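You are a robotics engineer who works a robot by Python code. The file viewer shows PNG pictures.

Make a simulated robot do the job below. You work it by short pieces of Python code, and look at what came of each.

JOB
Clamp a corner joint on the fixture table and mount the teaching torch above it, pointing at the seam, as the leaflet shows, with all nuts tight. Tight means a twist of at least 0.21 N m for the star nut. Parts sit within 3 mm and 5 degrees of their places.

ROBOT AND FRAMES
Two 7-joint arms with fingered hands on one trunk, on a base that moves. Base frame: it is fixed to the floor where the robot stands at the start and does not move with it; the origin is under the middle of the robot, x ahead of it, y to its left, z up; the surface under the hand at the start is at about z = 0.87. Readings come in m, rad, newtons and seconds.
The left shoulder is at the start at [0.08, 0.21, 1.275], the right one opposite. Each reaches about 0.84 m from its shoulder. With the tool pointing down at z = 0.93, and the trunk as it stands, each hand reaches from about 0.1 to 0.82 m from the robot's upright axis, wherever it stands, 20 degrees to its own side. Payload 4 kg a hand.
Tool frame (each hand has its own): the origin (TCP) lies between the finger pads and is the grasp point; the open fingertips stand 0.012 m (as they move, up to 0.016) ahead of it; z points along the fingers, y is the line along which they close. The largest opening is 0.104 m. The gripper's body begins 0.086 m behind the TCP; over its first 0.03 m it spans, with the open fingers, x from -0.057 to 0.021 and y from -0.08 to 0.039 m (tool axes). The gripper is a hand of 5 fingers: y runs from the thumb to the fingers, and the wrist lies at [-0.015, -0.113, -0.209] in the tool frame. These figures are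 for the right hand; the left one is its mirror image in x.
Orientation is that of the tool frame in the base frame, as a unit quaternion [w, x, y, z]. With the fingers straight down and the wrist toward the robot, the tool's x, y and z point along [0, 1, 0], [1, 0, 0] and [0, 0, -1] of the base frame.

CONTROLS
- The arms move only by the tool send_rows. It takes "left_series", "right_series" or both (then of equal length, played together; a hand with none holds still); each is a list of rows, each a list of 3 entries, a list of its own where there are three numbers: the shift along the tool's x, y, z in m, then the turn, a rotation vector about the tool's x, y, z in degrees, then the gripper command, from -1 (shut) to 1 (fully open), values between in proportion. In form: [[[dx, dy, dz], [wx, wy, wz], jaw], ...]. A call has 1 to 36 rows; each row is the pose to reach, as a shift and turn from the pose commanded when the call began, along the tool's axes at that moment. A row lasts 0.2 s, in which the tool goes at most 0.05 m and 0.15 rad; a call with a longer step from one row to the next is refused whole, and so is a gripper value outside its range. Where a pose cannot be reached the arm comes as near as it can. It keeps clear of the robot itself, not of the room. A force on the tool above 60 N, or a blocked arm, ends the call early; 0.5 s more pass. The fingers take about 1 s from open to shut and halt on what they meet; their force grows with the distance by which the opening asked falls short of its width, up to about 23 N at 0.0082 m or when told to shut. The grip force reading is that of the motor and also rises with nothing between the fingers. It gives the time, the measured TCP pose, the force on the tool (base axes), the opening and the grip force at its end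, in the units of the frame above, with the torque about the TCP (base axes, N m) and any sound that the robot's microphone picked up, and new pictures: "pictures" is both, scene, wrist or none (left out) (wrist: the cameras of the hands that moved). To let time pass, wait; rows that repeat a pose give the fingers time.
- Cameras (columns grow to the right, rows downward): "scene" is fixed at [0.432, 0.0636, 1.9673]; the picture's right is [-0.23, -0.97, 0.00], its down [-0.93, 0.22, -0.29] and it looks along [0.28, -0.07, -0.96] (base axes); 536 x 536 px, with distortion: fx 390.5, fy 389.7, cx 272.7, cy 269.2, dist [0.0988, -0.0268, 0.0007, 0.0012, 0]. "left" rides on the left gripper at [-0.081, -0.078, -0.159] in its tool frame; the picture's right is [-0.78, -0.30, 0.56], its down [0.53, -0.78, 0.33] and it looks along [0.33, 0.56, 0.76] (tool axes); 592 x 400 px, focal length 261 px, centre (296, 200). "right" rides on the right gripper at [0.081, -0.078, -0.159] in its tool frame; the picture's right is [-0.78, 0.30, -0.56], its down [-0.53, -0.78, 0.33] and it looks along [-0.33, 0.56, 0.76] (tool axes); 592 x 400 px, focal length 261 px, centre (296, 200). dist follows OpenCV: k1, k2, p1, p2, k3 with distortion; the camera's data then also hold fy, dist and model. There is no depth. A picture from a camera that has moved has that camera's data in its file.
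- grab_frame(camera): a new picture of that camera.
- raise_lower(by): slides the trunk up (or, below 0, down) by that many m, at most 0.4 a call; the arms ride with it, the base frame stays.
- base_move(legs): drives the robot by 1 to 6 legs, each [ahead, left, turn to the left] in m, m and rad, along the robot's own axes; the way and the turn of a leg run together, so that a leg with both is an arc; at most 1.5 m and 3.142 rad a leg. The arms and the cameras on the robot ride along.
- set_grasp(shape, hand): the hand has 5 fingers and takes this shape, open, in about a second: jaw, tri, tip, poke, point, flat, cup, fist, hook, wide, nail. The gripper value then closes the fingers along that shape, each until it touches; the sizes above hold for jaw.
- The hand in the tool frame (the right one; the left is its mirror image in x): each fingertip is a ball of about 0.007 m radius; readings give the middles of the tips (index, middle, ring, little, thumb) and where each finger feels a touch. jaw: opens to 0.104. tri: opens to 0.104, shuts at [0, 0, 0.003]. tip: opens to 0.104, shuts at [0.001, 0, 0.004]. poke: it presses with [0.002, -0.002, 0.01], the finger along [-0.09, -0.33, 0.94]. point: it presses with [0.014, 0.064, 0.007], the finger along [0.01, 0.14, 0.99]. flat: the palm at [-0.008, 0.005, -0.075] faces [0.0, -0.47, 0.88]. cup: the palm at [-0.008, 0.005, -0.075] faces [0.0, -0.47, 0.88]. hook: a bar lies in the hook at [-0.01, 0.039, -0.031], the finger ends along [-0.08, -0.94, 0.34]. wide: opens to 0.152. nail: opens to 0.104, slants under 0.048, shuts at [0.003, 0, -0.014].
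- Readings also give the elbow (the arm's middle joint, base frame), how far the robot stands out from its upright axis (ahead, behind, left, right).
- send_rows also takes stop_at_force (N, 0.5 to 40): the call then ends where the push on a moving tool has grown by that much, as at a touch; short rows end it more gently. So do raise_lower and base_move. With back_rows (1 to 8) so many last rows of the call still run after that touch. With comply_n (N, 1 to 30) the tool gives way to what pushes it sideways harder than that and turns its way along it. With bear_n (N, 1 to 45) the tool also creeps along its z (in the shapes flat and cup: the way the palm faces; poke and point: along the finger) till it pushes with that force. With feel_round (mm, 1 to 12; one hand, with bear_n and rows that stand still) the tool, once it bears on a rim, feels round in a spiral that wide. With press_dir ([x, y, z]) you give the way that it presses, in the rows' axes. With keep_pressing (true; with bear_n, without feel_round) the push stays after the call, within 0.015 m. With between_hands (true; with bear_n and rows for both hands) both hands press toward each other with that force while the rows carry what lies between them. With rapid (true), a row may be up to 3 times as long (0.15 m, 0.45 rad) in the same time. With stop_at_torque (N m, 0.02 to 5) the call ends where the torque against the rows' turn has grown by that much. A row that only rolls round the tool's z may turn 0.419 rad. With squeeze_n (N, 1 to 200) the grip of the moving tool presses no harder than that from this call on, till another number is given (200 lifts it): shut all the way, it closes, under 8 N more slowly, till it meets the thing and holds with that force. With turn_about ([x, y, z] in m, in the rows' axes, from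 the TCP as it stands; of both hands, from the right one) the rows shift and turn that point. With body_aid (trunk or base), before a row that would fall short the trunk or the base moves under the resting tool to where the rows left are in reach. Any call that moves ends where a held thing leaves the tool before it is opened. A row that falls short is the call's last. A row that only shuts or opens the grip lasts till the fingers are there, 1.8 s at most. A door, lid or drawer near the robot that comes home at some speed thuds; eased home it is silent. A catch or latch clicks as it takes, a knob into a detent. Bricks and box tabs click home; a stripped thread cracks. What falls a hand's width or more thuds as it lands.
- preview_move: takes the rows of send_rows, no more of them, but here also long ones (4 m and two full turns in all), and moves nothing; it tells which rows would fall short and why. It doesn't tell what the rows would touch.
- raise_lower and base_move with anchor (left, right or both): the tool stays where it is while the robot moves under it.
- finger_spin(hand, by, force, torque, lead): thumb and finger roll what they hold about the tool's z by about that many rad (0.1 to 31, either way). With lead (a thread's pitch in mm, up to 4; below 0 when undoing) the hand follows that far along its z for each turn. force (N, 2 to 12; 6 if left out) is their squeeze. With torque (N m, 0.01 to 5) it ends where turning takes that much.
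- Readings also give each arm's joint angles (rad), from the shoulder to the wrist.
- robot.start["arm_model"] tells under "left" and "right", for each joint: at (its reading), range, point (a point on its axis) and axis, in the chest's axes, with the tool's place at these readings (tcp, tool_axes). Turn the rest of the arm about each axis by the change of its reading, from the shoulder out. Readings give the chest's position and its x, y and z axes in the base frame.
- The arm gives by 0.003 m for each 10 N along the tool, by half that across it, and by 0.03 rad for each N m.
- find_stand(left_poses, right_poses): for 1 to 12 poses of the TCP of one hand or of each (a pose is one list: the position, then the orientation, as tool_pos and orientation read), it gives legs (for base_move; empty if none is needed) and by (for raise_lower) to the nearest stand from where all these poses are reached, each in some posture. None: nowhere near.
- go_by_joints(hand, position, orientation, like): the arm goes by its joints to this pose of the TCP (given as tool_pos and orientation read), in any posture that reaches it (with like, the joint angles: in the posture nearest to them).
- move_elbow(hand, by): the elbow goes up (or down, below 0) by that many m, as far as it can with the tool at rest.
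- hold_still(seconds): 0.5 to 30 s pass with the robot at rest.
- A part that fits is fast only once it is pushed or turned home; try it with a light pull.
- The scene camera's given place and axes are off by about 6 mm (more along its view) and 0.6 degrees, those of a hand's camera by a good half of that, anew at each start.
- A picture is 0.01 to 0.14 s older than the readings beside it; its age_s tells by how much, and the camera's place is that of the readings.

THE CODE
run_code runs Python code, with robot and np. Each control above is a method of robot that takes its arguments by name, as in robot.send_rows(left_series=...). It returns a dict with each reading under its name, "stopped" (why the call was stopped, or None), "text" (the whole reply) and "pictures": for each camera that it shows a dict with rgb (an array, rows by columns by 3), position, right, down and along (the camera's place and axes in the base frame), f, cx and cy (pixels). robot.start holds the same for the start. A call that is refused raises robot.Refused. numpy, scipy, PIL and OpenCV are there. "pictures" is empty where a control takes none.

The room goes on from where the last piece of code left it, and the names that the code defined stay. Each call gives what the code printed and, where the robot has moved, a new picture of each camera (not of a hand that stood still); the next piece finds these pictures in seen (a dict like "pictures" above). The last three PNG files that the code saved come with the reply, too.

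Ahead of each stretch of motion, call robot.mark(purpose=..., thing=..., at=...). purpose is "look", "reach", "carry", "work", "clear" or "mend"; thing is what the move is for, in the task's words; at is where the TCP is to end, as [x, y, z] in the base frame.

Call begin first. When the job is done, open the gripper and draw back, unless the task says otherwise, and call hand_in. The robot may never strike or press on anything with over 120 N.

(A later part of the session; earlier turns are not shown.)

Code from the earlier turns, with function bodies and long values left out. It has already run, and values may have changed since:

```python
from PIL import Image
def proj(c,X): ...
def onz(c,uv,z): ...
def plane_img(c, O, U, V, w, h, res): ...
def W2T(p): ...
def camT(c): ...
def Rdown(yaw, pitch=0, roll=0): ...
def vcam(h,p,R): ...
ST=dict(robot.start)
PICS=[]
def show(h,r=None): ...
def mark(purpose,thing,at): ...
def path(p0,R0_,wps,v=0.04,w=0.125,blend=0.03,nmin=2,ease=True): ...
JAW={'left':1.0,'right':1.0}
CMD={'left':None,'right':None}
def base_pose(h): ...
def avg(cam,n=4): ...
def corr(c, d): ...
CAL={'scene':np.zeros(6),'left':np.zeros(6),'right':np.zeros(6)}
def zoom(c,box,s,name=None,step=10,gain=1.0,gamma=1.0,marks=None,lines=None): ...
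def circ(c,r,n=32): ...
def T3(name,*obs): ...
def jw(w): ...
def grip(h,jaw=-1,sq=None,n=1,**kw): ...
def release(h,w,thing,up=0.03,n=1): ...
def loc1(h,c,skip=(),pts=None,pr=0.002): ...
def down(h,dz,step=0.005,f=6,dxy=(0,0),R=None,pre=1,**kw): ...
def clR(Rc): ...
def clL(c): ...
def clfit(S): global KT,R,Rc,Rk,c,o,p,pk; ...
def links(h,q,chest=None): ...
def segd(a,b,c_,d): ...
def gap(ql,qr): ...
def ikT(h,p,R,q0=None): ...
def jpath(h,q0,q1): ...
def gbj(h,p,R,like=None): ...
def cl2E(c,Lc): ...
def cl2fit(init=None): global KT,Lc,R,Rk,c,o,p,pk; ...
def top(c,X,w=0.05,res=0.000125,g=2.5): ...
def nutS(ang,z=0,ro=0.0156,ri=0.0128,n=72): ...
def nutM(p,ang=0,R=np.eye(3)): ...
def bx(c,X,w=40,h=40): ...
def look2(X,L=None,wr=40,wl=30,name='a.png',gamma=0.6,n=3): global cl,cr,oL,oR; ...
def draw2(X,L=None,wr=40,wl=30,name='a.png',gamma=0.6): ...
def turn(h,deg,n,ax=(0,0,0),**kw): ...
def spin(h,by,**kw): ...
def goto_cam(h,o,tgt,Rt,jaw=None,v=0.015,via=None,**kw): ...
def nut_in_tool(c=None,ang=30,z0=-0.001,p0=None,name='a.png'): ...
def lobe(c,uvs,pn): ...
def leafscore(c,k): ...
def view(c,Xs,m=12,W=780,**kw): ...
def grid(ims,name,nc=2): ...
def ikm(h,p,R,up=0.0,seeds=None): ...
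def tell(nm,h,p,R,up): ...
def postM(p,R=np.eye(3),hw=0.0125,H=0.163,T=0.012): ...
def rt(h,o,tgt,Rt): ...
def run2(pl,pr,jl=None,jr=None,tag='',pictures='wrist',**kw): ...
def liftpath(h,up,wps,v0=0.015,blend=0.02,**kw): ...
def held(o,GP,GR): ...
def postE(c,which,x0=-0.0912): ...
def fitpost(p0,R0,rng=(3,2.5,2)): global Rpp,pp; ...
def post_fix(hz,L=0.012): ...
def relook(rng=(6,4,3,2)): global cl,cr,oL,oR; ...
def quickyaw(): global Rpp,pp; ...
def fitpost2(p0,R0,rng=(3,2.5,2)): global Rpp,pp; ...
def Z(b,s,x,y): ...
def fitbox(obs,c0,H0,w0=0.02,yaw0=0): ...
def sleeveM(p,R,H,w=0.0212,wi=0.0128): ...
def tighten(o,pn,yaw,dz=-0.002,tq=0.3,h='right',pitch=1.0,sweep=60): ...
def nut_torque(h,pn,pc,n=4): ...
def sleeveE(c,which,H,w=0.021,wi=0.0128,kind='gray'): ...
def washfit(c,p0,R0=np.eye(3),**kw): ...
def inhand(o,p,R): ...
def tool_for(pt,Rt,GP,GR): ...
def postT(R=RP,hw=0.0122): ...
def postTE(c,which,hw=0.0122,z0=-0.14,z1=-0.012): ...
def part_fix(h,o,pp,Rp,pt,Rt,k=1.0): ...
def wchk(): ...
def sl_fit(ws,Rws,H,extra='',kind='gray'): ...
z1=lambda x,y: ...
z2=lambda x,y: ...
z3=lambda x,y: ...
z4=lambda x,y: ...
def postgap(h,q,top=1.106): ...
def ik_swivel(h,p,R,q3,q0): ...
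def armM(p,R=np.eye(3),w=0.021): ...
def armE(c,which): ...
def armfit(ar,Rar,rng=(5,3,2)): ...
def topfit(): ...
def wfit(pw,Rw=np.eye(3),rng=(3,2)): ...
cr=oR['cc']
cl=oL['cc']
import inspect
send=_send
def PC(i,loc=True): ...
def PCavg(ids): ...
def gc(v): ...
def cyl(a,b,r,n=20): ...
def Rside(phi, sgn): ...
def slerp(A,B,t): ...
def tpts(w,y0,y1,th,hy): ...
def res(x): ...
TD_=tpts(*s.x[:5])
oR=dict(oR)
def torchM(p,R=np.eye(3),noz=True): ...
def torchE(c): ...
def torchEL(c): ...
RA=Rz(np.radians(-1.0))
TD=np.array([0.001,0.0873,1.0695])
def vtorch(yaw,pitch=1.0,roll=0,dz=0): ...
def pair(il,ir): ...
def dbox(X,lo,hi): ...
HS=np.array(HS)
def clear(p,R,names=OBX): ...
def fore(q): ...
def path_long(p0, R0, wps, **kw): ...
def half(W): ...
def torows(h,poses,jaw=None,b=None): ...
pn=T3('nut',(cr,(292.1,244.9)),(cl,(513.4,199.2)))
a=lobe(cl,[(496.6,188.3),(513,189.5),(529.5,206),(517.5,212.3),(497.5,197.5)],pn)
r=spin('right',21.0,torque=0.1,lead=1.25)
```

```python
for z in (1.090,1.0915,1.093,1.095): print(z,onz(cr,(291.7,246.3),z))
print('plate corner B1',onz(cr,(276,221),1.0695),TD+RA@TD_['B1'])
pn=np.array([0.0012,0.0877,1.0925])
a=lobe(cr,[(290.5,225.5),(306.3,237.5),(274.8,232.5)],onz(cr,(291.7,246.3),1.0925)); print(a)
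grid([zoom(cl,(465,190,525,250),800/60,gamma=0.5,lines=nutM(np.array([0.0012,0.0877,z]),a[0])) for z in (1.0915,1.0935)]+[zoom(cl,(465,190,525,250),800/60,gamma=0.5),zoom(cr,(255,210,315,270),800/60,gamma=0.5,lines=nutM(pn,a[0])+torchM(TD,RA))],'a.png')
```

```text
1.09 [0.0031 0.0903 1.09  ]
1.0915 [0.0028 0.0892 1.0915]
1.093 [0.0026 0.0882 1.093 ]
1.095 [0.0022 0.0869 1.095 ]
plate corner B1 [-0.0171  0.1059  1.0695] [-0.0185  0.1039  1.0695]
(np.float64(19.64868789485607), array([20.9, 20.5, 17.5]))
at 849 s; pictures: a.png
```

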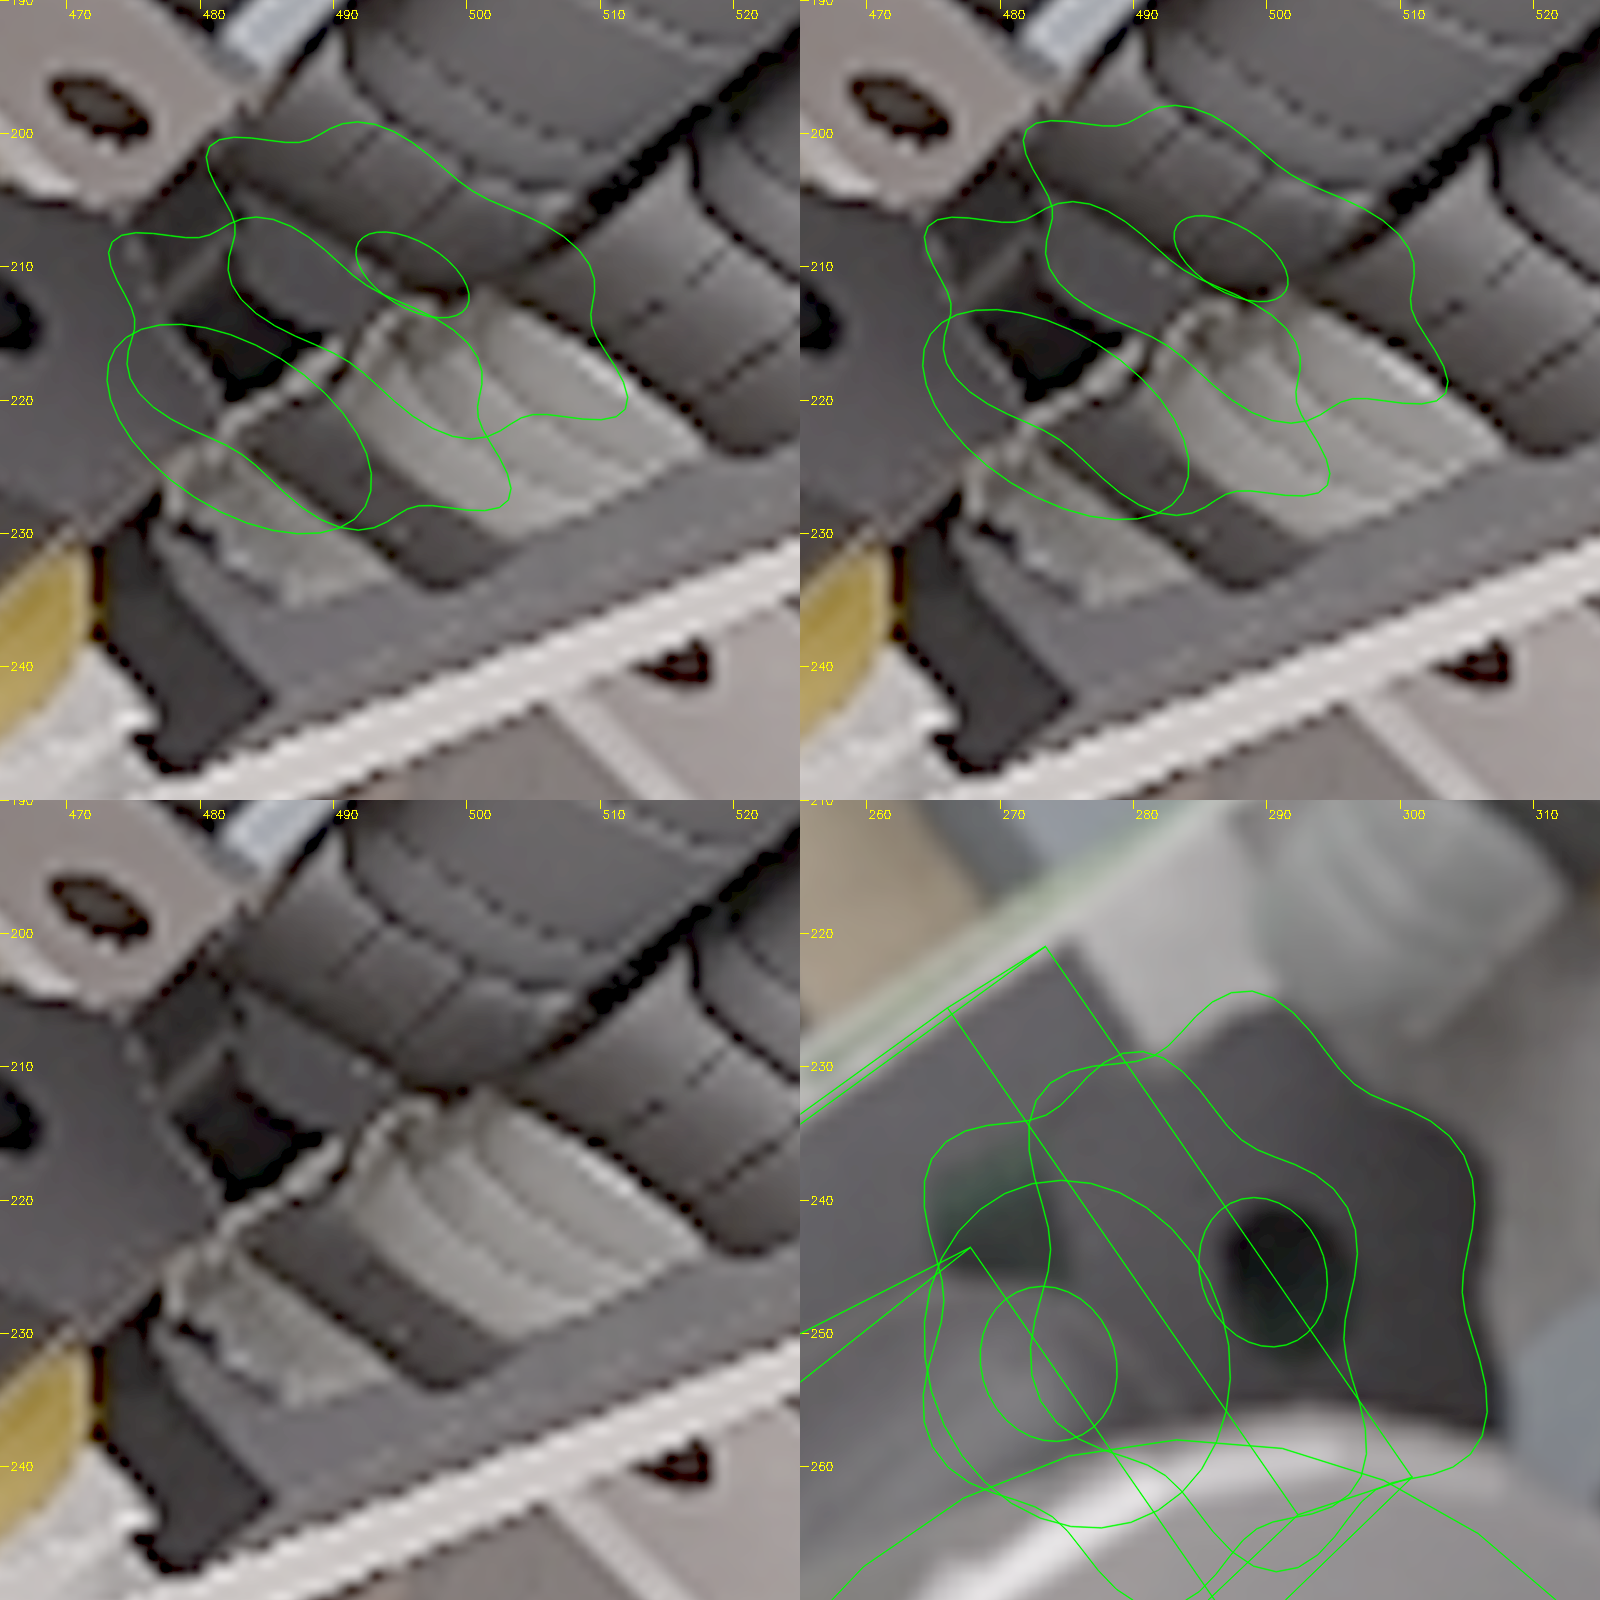

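```python
pn=np.array([0.0014,0.0880,1.0918]); CMD['right']=None
pp_,RR=rt('right',oR,pn+[0,0,-0.002],Rdown(168,1.0,0))
ps=path(*base_pose('right'),[(pp_,RR)],v=0.012,nmin=3)
t=robot.preview_move(right_series=torows('right',ps))['text']; print(t[:200])
if 'every row' in t:
    mark('work','star nut',pn+[0,0,-0.002])
    r=send('right',ps,jw(0.042),stop_at_force=6)
    look2(np.array([0.001,0.0873,1.085]),nutM(pn,19.6),wr=45,wl=40)
    print(oR['pose'][0],'elbow',W2T(ST['right_elbow']))
```

```text
every row is in reach
right fingertips at the last pose, as now bent (base frame): [[0.764, 0.061, 1.086], [0.793, 0.05, 1.137], [0.805, 0.061, 1.146], [0.813, 0.07, 1.152], [0.805, 0.03, 1.086]]
t851.1 right p [0.0025 0.0873 1.0905] ypr [168.    1.   -0.3] F [-0.3  0.2 -0.9] M [0.03 0.03 0.03] w 0.0413 gf 0.0 q [-0.33  1.3  -0.89  0.53  1.43 -2.   -2.05] stop: None
    right joints allow a turn about the tool's z of: [3.316, -0.349]
    meas-cmd mm [ 1.2 -0.8  0.3]  fk-cmd [-0.8  1.4  0.6]
  loc1 n=4 [0.001  0.0883 1.088 ] [168.09   1.14  -0.21] d [ 0.8 -1.9  1.8 -1.5 -0.2 -0. ]
  loc1 n=8 [0.0205 0.2936 1.1092] [ -5.24   2.18 -42.02] d [-0.1 -0.2  0.8 -0.3  0.2  0.4]
[0.001  0.0883 1.088 ] elbow [-0.0933 -0.1345  1.2647]
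at 851 s; pictures: scene, right, a.png
```

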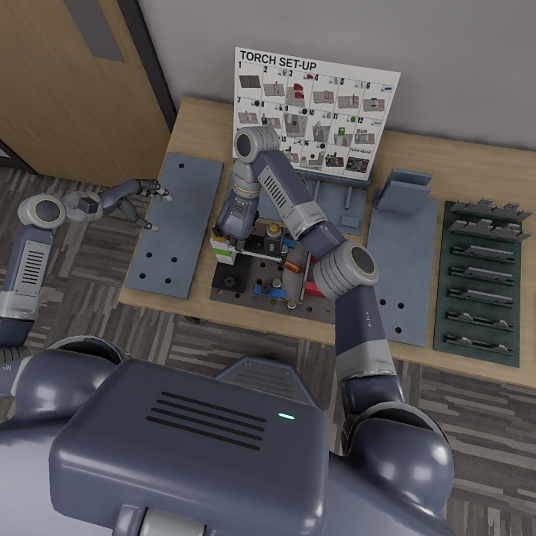

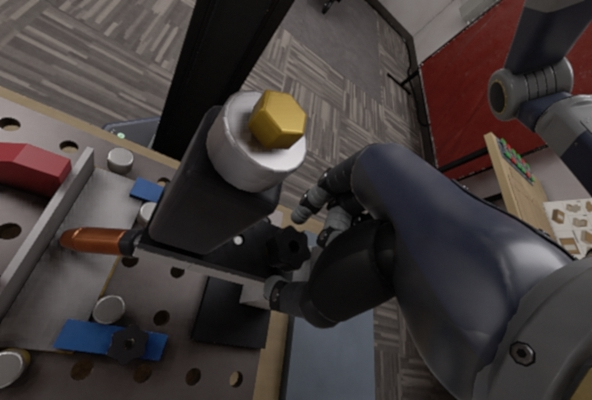

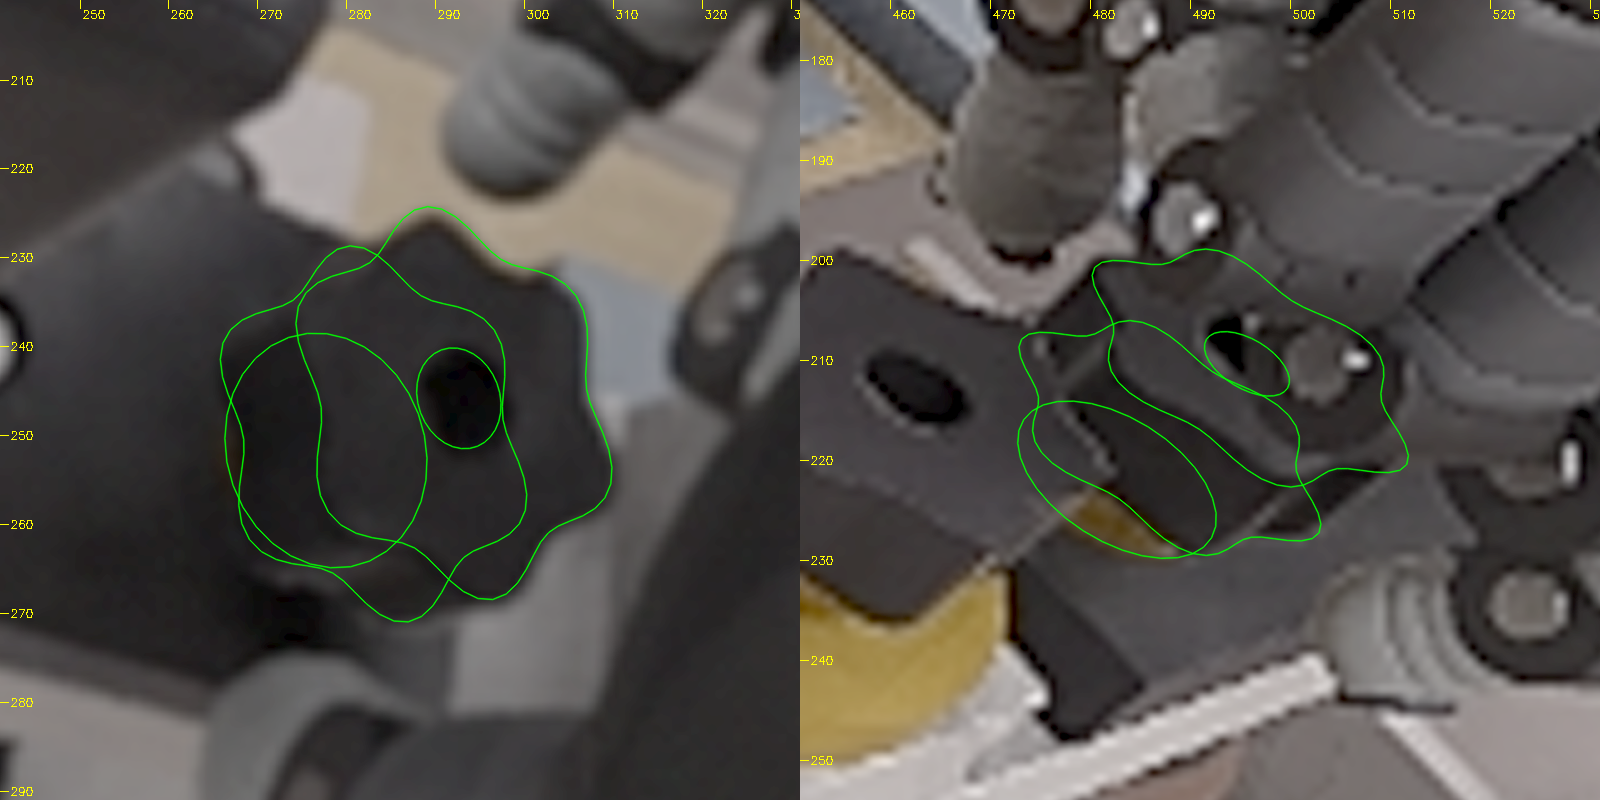

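```python
mark('work','star nut',pn+[0,0,-0.002])
grip('right',-1,sq=200,pictures='none')
r=turn('right',45,15,stop_at_torque=0.3)
print(r['stopped'])
look2(np.array([0.001,0.0873,1.085]),None,wr=45,wl=40,n=1)
```

```text
t852.6 right p [0.0028 0.0885 1.0897] ypr [167.9   1.   -0.3] F [ 0.6  3.2 -0.7] M [ 0.05  0.03 -0.06] w 0.0229 gf 23.3 q [-0.33  1.3  -0.89  0.54  1.43 -2.   -2.05] stop: None
    left_mean force: [0.23, 0.0, -0.14] | right_mean force: [0.05, 0.8, 0.23] | right_touch: [[0.0016, 0.015, 0.0038], -, -, -, [0.0005, -0.0146, 0.0024]] | right joints allow a turn about the tool's z of: [3.316, -0.349]
    meas-cmd mm [ 1.1  0.6 -0.6]  fk-cmd [-1.8  1.9  1.4]
    tips [[0.0029, 0.0183, 0.0041], [-0.0088, -0.0035, -0.0539], [-0.0249, -0.0072, -0.0625], [-0.0358, -0.0078, -0.0664], [-0.0002, -0.0204, 0.0037]]
t855.9 right p [0.0024 0.0885 1.0896] ypr [144.1   0.8   0.4] F [2.7 2.8 1. ] M [ 0.02 -0.02  0.32] w 0.0219 gf 23.5 q [-0.18  1.18 -0.85  0.82  1.45 -1.83 -1.59] stop: stopped in row 9 (right hand): the torque grew by the amount asked; the commanded pose is now the measured one
    right_touch: [[0.001, 0.0152, 0.0044], -, -, -, [0.0021, -0.0157, 0.0036]] | right joints allow a turn about the tool's z of: [2.793, -0.698] | stopped in row 9 (right hand): the torque grew by the amount asked; the commanded pose is now the measured one
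stopped in row 9 (right hand): the torque grew by the amount asked; the commanded pose is now the measured one
  loc1 n=2 [0.0006 0.0893 1.0884] [144.05   0.76   0.4 ] d [ 1.3 -1.5  1.4 -0.7 -0.5  0.1]
  loc1 n=8 [0.0211 0.2943 1.109 ] [ -5.25   2.16 -42.05] d [-0.2 -0.3  0.6 -0.2  0.1  0.2]
at 856 s; pictures: scene, right, a.png
```

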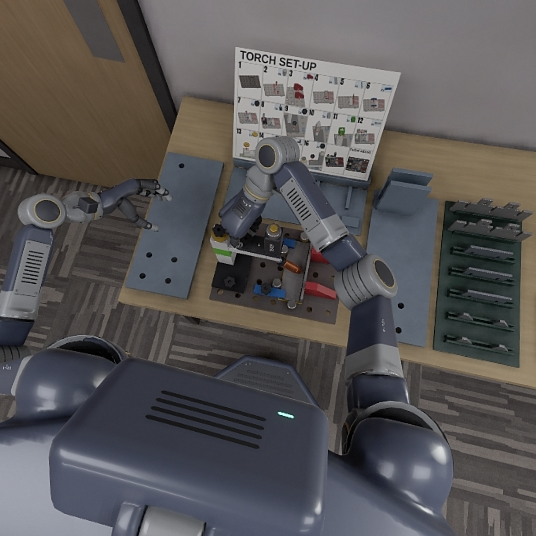

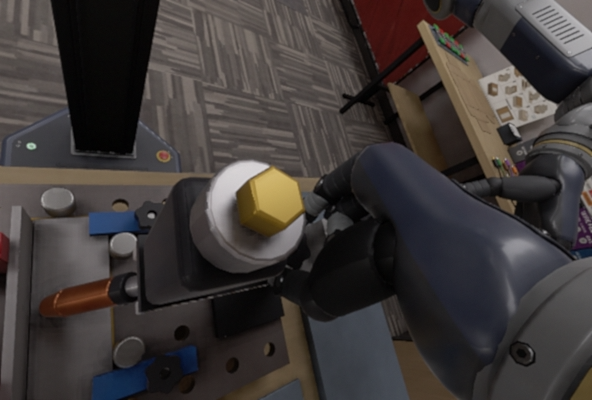

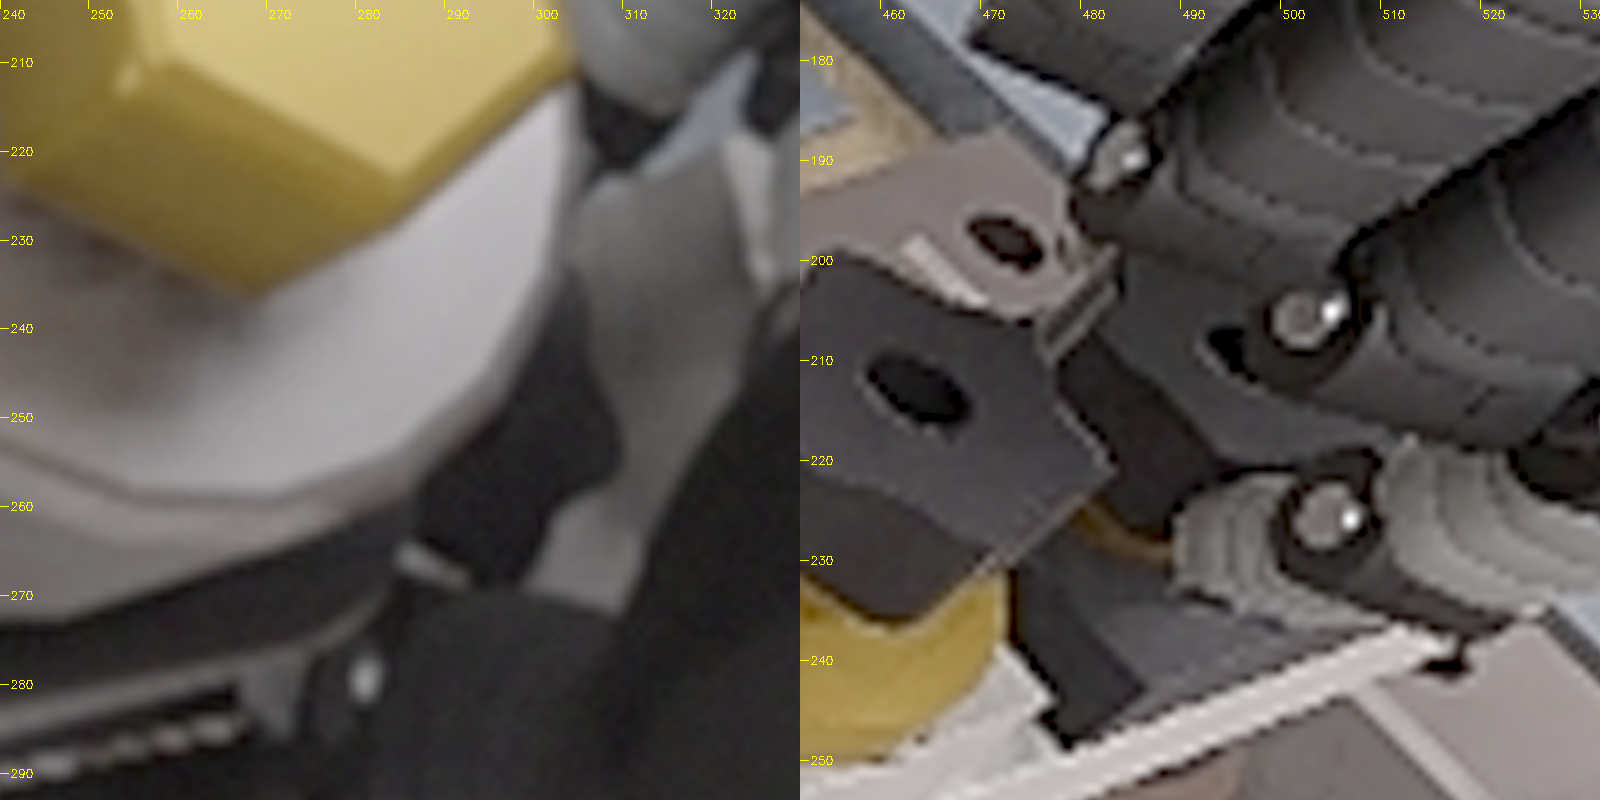

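```python
release('right',0.04,'star nut',up=0.06,n=2); show('right')
pts={'seam':(0,-0.07,0.91),'torchtop':(0,0.019,1.18),'postnut':(0.002,0.15,1.11),'clampN':(-0.075,0.0,0.95),'clampF':(0.075,0.0,0.95),'red':(0.05,-0.14,0.95),'basenut':(-0.075,0.125,0.94)}
for p,y in (((-0.10,-0.2,1.13),60),((-0.10,-0.2,1.13),40),((-0.08,-0.25,1.15),45),((-0.08,-0.25,1.15),60),((-0.05,-0.28,1.12),70),((-0.05,-0.28,1.12),50)):
    c=vcam('right',p,Rdown(y,0,0)); print(p,y,{k:np.round(proj(c,np.array(v))).astype(int).tolist() for k,v in pts.items()})
pl0,Rl0=base_pose('left')
c=vcam('left',pl0+[-0.07,0.04,0.01],Rl0); print({k:np.round(proj(c,np.array(v))).astype(int).tolist() for k,v in pts.items()})
```

```text
t857.6 right p [0.0015 0.088  1.0903] ypr [143.4   0.8   0.3] F [-0.3  0.1 -1. ] M [ 0.   -0.05  0.01] w 0.0396 gf 0.1 q [-0.17  1.18 -0.85  0.83  1.45 -1.83 -1.58] stop: None
    left_mean force: [-0.05, 0.1, -0.19] | right_mean force: [0.77, 0.18, -0.08] | right joints allow a turn about the tool's z of: [2.793, -0.698]
(-0.1, -0.2, 1.13) 60 {'seam': [261, 197], 'torchtop': [369, 32], 'postnut': [312, 5], 'clampN': [226, 142], 'clampF': [303, 158], 'red': [303, 230], 'basenut': [220, 82]}
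(-0.1, -0.2, 1.13) 40 {'seam': [233, 179], 'torchtop': [306, -24], 'postnut': [227, -56], 'clampN': [177, 134], 'clampF': [263, 126], 'red': [284, 202], 'basenut': [145, 62]}
(-0.08, -0.25, 1.15) 45 {'seam': [217, 162], 'torchtop': [279, -38], 'postnut': [219, -61], 'clampN': [163, 112], 'clampF': [251, 115], 'red': [264, 187], 'basenut': [142, 46]}
(-0.08, -0.25, 1.15) 60 {'seam': [244, 174], 'torchtop': [334, 7], 'postnut': [289, -13], 'clampN': [208, 118], 'clampF': [285, 138], 'red': [283, 205], 'basenut': [204, 63]}
(-0.05, -0.28, 1.12) 70 {'seam': [253, 158], 'torchtop': [363, -19], 'postnut': [322, -22], 'clampN': [225, 95], 'clampF': [301, 130], 'red': [288, 193], 'basenut': [231, 48]}
(-0.05, -0.28, 1.12) 50 {'seam': [211, 141], 'torchtop': [283, -94], 'postnut': [227, -100], 'clampN': [157, 79], 'clampF': [252, 96], 'red': [259, 169], 'basenut': [143, 15]}
{'seam': [468, 218], 'torchtop': [564, 89], 'postnut': [434, 163], 'clampN': [488, 251], 'clampF': [425, 185], 'red': [486, 178], 'basenut': [424, 281]}
at 858 s; pictures: scene, right
```

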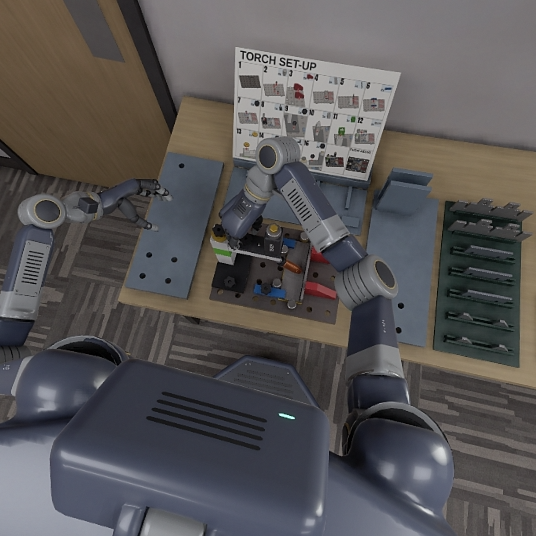

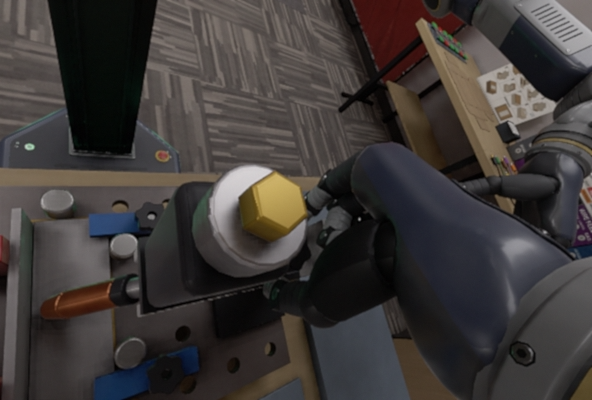

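```python
p0,R0b=base_pose('right')
wps=[(np.array(p,float),Rdown(y,1,0)) for p,y in (([-0.004,0.1,1.16],145),([-0.085,0.09,1.18],119),([-0.095,-0.05,1.172],83),([-0.10,-0.2,1.13],58))]
pr=liftpath('right',0.03,wps,v0=0.016,blend=0.015,v=0.035)
HS0=HS.copy(); HS=HS0[1:].copy(); HS[0:3,1]+=0.007; HS[10:13,1]-=0.007
cl_=[min(clear(p,R,('handle','cap','pnut')).values()) for p,R in pr]; print(len(pr),np.round(cl_,3))
n=len(pr); j0=JAW['right']; jr=[j0+(1-j0)*np.clip((k-(n-7))/6,0,1) for k in range(n)]
pl=path(pl0,Rl0,[(pl0+[-0.07,0.04,0.01],Rl0)],v=0.012); jl0=JAW['left']; jl=[jl0+(1-jl0)*min(1,(k+1)/len(pl)) for k in range(n)]
t=robot.preview_move(right_series=torows('right',pr),left_series=torows('left',pl+[pl[-1]]*(n-len(pl))))['text']; print(t[:200])
if 'every row' in t and min(cl_[2:])>0.006:
    mark('clear','star nut',wps[-1][0])
    r=run2(pl,pr,jl,jr,padl=True,pictures='both')
    relook()
    Image.fromarray(np.vstack([zoom(cr,(100,0,420,260),5,gamma=0.6,step=0)])).save('a.png')
    zoom(cl,(330,50,592,330),5,'b.png',gamma=0.7,step=0);
```

```text
20 [0.014 0.017 0.017 0.019 0.026 0.027 0.022 0.025 0.042 0.048 0.055 0.046 0.042 0.044 0.061 0.085 0.104 0.128 0.15  0.157]
every row is in reach
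left fingertips at the last pose, as now bent (base frame): [[0.87, 0.265, 1.121], [0.877, 0.276, 1.111], [0.886, 0.289, 1.102], [0.897, 0.305, 1.101], [0.805, 0.31, 1.116]]
righ
t862.2 left p [-0.049   0.3354  1.1201] ypr [ -5.4   2.2 -42.1] F [-0.2 -0.5 -0.7] M [ 0.04 -0.01  0.  ] w 0.1034 gf 0.1 q [ 1.81  1.   -1.4   1.69  1.84 -1.26 -0.12] stop: None
    left joints allow a turn about the tool's z of: [1.92, -3.491] | right joints allow a turn about the tool's z of: [1.222, -3.316]
    meas-cmd mm [0.9 1.1 0.2]
t862.2 right p [-0.1024 -0.2011  1.1295] ypr [57.4  1.3 -0.2] F [ 0.1 -1.3  0.2] M [-0.    0.01  0.02] w 0.099 gf 0.1 q [ 1.34  0.72 -1.1   2.21  1.31 -1.74 -0.45] stop: None
    left joints allow a turn about the tool's z of: [1.92, -3.491] | right joints allow a turn about the tool's z of: [1.222, -3.316]
    meas-cmd mm [-2.4 -1.1 -0.5]
  loc1 n=6 [-0.103  -0.1999  1.1278] [57.46  1.16 -0.13] d [-0.2 -0.7  1.4 -0.3  0.2 -0.3]
  loc1 n=10 [-0.0487  0.3339  1.1191] [ -5.26   2.16 -41.96] d [ 0.3  1.   0.9  0.7 -1.  -0.3]
at 862 s; pictures: scene, right, left, a.png, b.png
```

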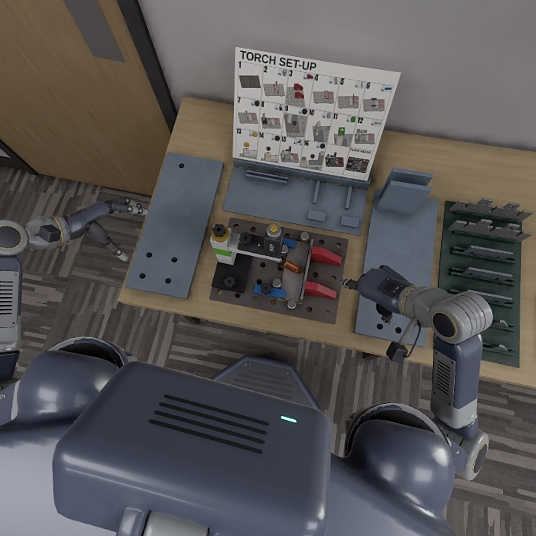

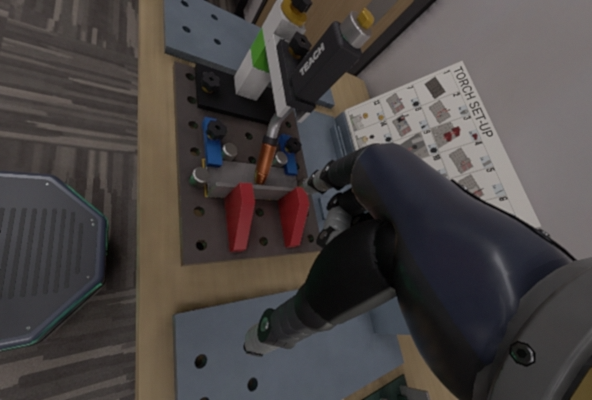

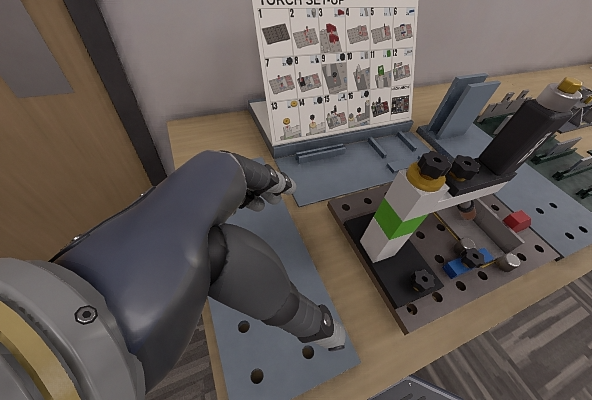

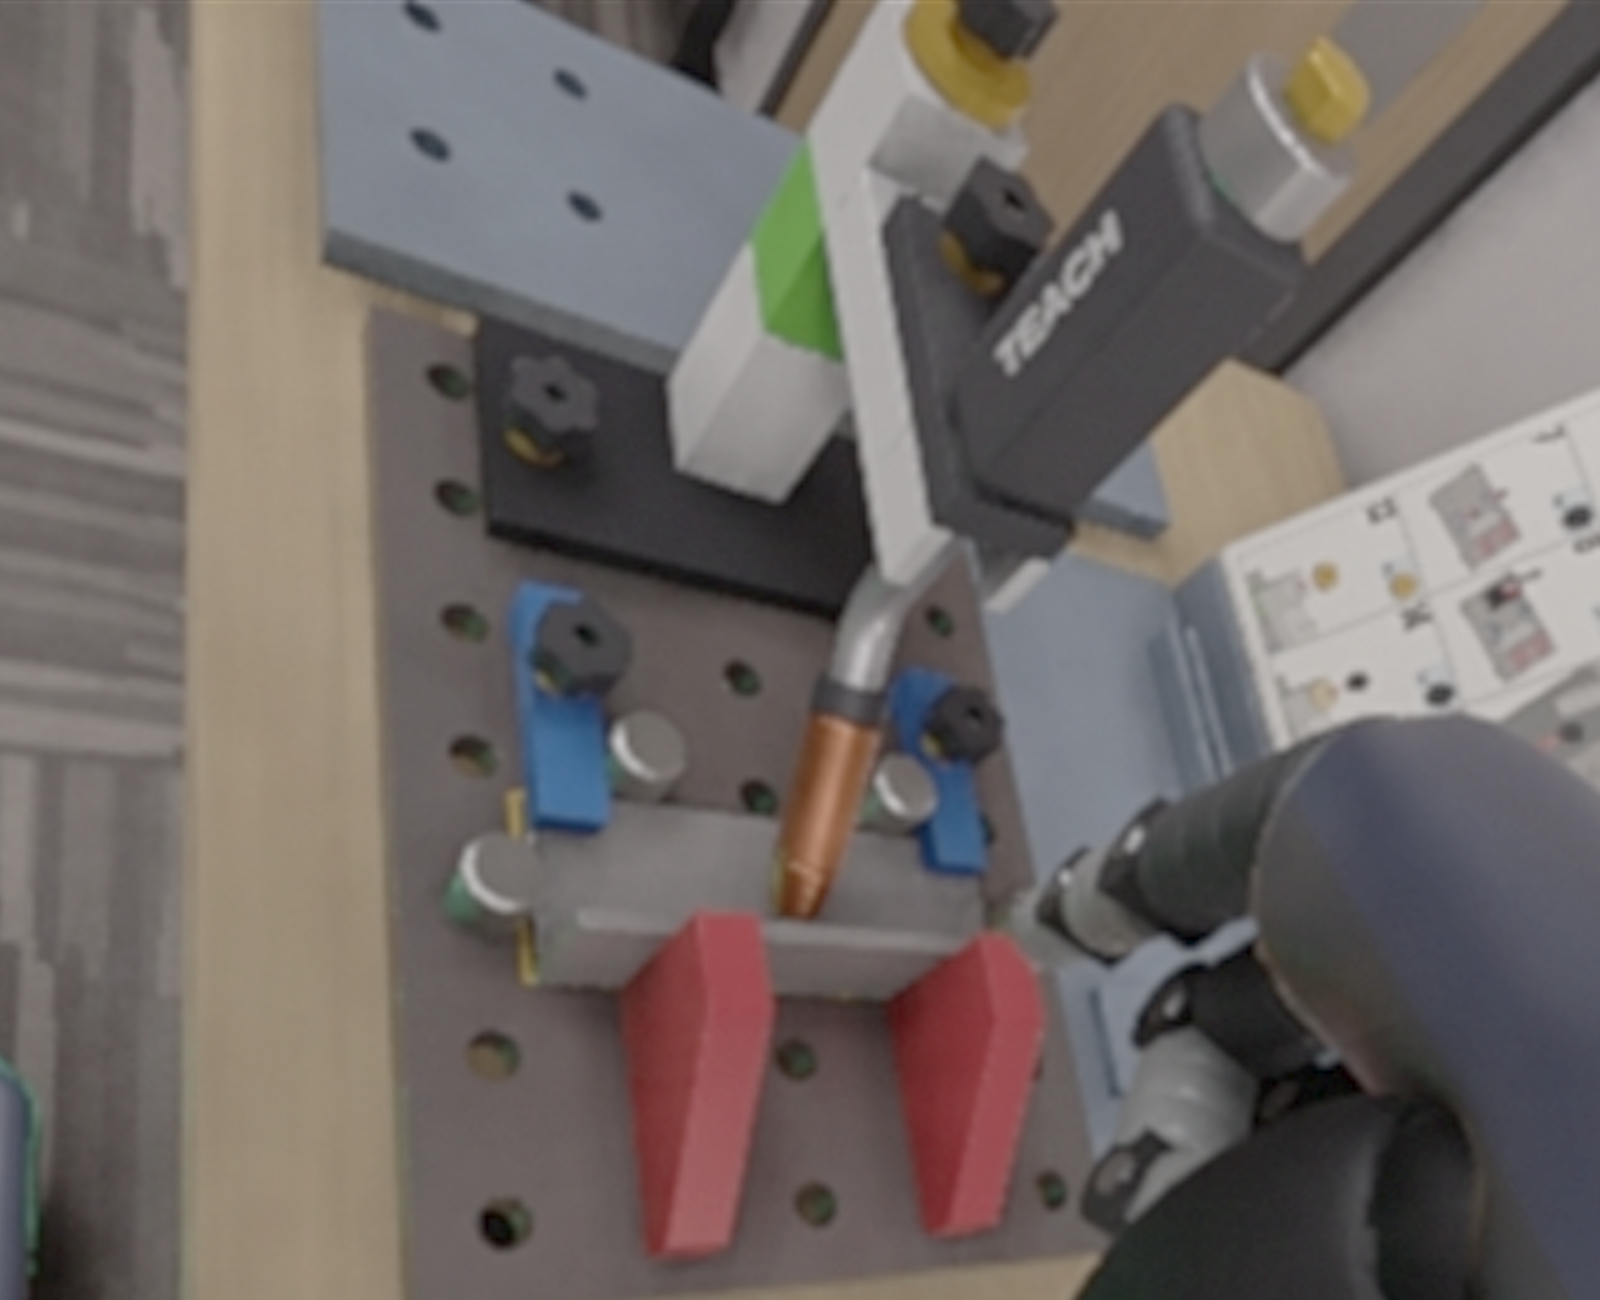

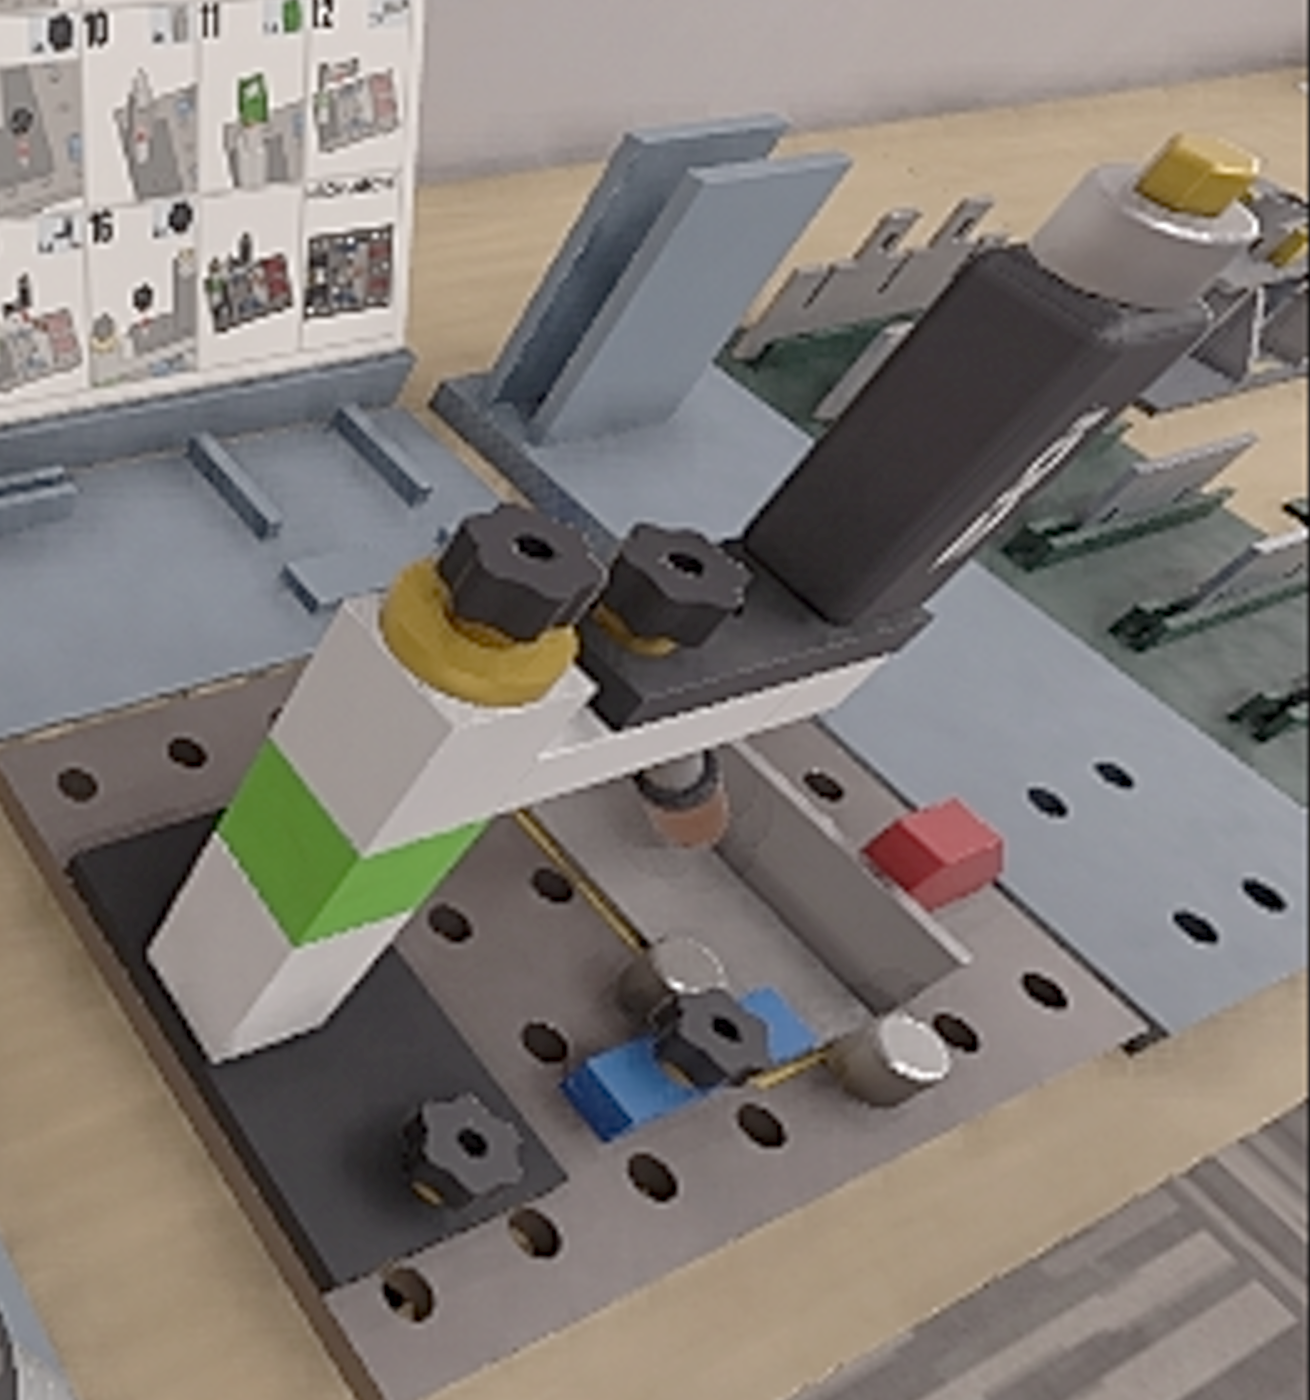

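```python
cs=corr(camT(avg('scene',4)),CAL['scene'])
tip=TD+RA@np.array([0,-0.144,-0.148]); print('nozzle tip',tip,'axis meets plate top at y',tip[1]-(tip[2]-0.9104))
# upright plate's top corners and nuts
ims=[view(cr,[[-0.09,-0.09,0.9],[0.09,0.02,0.96]],m=15,gamma=0.6,lines=torchM(TD,RA),W=780),
     view(cl,[[-0.09,-0.09,0.9],[0.03,0.02,0.96],[-0.09,0.02,0.9]],m=10,gamma=0.6,W=780)]
old=loc1('left',camT(PICS[256]))['cc']
def top(c,z,cx,cy,w=0.05): return plane_img(c,np.array([cx+w/2,cy+w/2,z]),[0,-1,0],[-1,0,0],w,w,w/390)
grid(ims,'a.png')
zoom(cs,(200,205,360,330),8,'b.png',gamma=0.7,step=0)
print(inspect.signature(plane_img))
for nm,c in (('old',old),('new',cl)):
    print(nm,proj(c,np.array([-0.075,0.125,0.94])),proj(c,np.array([-0.075,0.025,0.95])))
```

```text
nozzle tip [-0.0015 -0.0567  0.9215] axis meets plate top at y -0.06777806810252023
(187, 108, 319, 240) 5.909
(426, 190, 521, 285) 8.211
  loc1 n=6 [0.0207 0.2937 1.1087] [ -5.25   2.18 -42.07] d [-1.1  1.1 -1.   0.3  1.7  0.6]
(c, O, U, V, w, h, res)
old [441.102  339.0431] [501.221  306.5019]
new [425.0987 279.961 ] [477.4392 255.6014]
at 862 s; pictures: a.png, b.png
```

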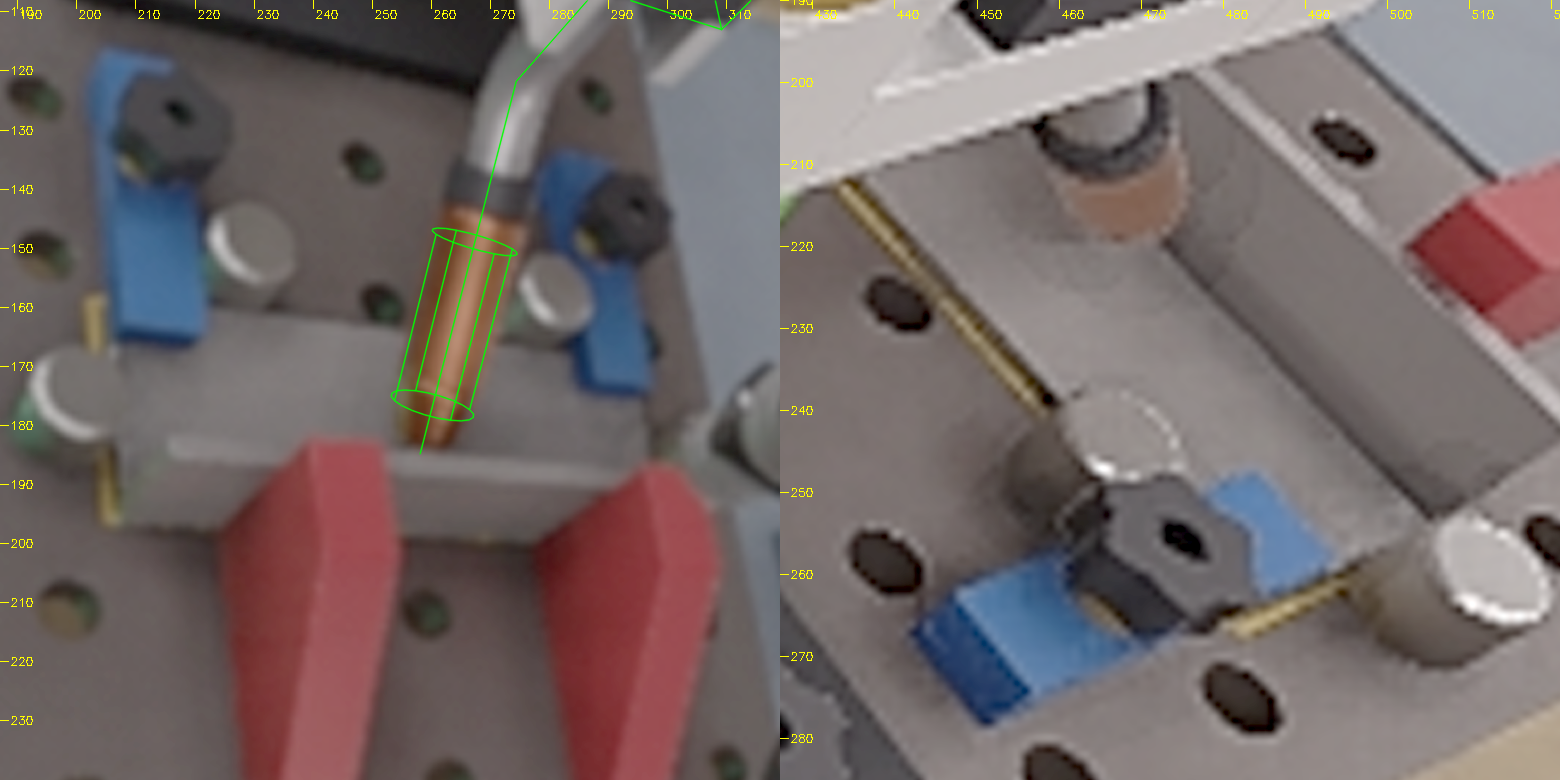

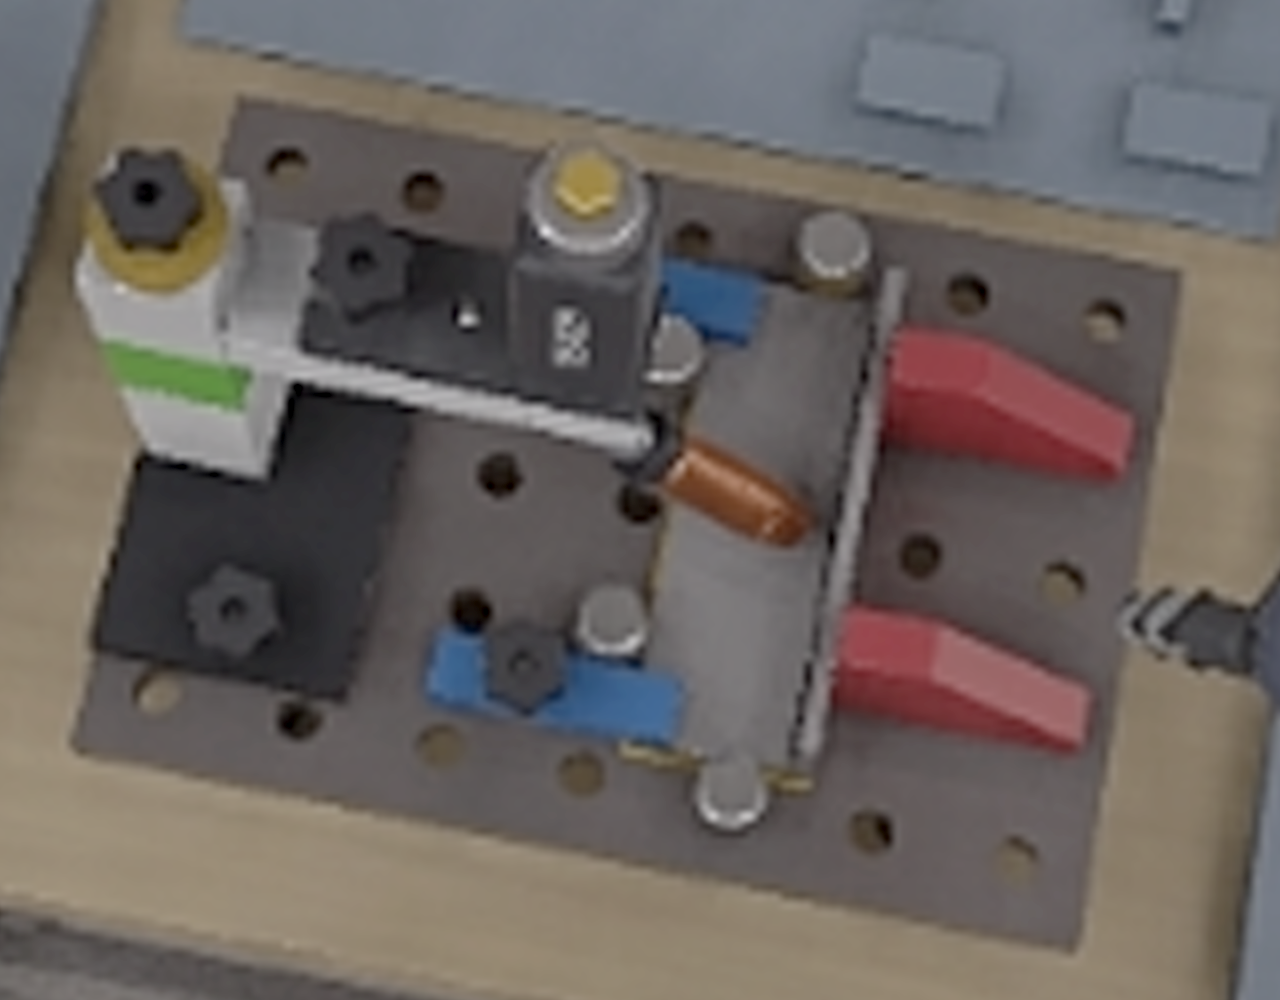

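```python
bn=T3('base nut',(cl,(424.2,278.3)),(cr,(210.7,78.4)))
cn=T3('clamp nut',(cl,(475.0,255.6)),(cr,(217.2,127.0)))
def top(c,P,w=0.05):
    a=plane_img(c,np.array([P[0]+w/2,P[1]+w/2,P[2]]),[0,-1,0],[-1,0,0],w,w,w/390)
    return np.clip(255*(a/255.)**0.6,0,255).astype(np.uint8)[:388,:388]
oldr=loc1('right',camT(PICS[241]))['cc']; l279=loc1('left',camT(PICS[279]))['cc']
ims=[top(c,bn) for c in (oldr,old,cl,cr)]+[top(c,cn) for c in (oldr,old,cl,cr)]
grid(ims,'a.png',4)
print(ST['left_grip_width'],ST['right_grip_width'])
```

```text
base nut [-0.0731  0.1251  0.9405] [[0.1, 0.3], [0.3, 0.1]]
clamp nut [-0.0731  0.0251  0.9464] [[0.0, 0.1], [0.1, 0.0]]
  loc1 n=8 [-0.0499 -0.0812  1.1131] [52.12  0.17  0.25] d [-0.  -0.7  1.2  0.2 -0.4 -0.8]
  loc1 n=9 [0.0208 0.2937 1.1092] [ -5.25   2.19 -41.99] d [ 0.   1.   0.9 -0.1  0.9  0.6]
0.1034 0.099
at 862 s; pictures: a.png
```

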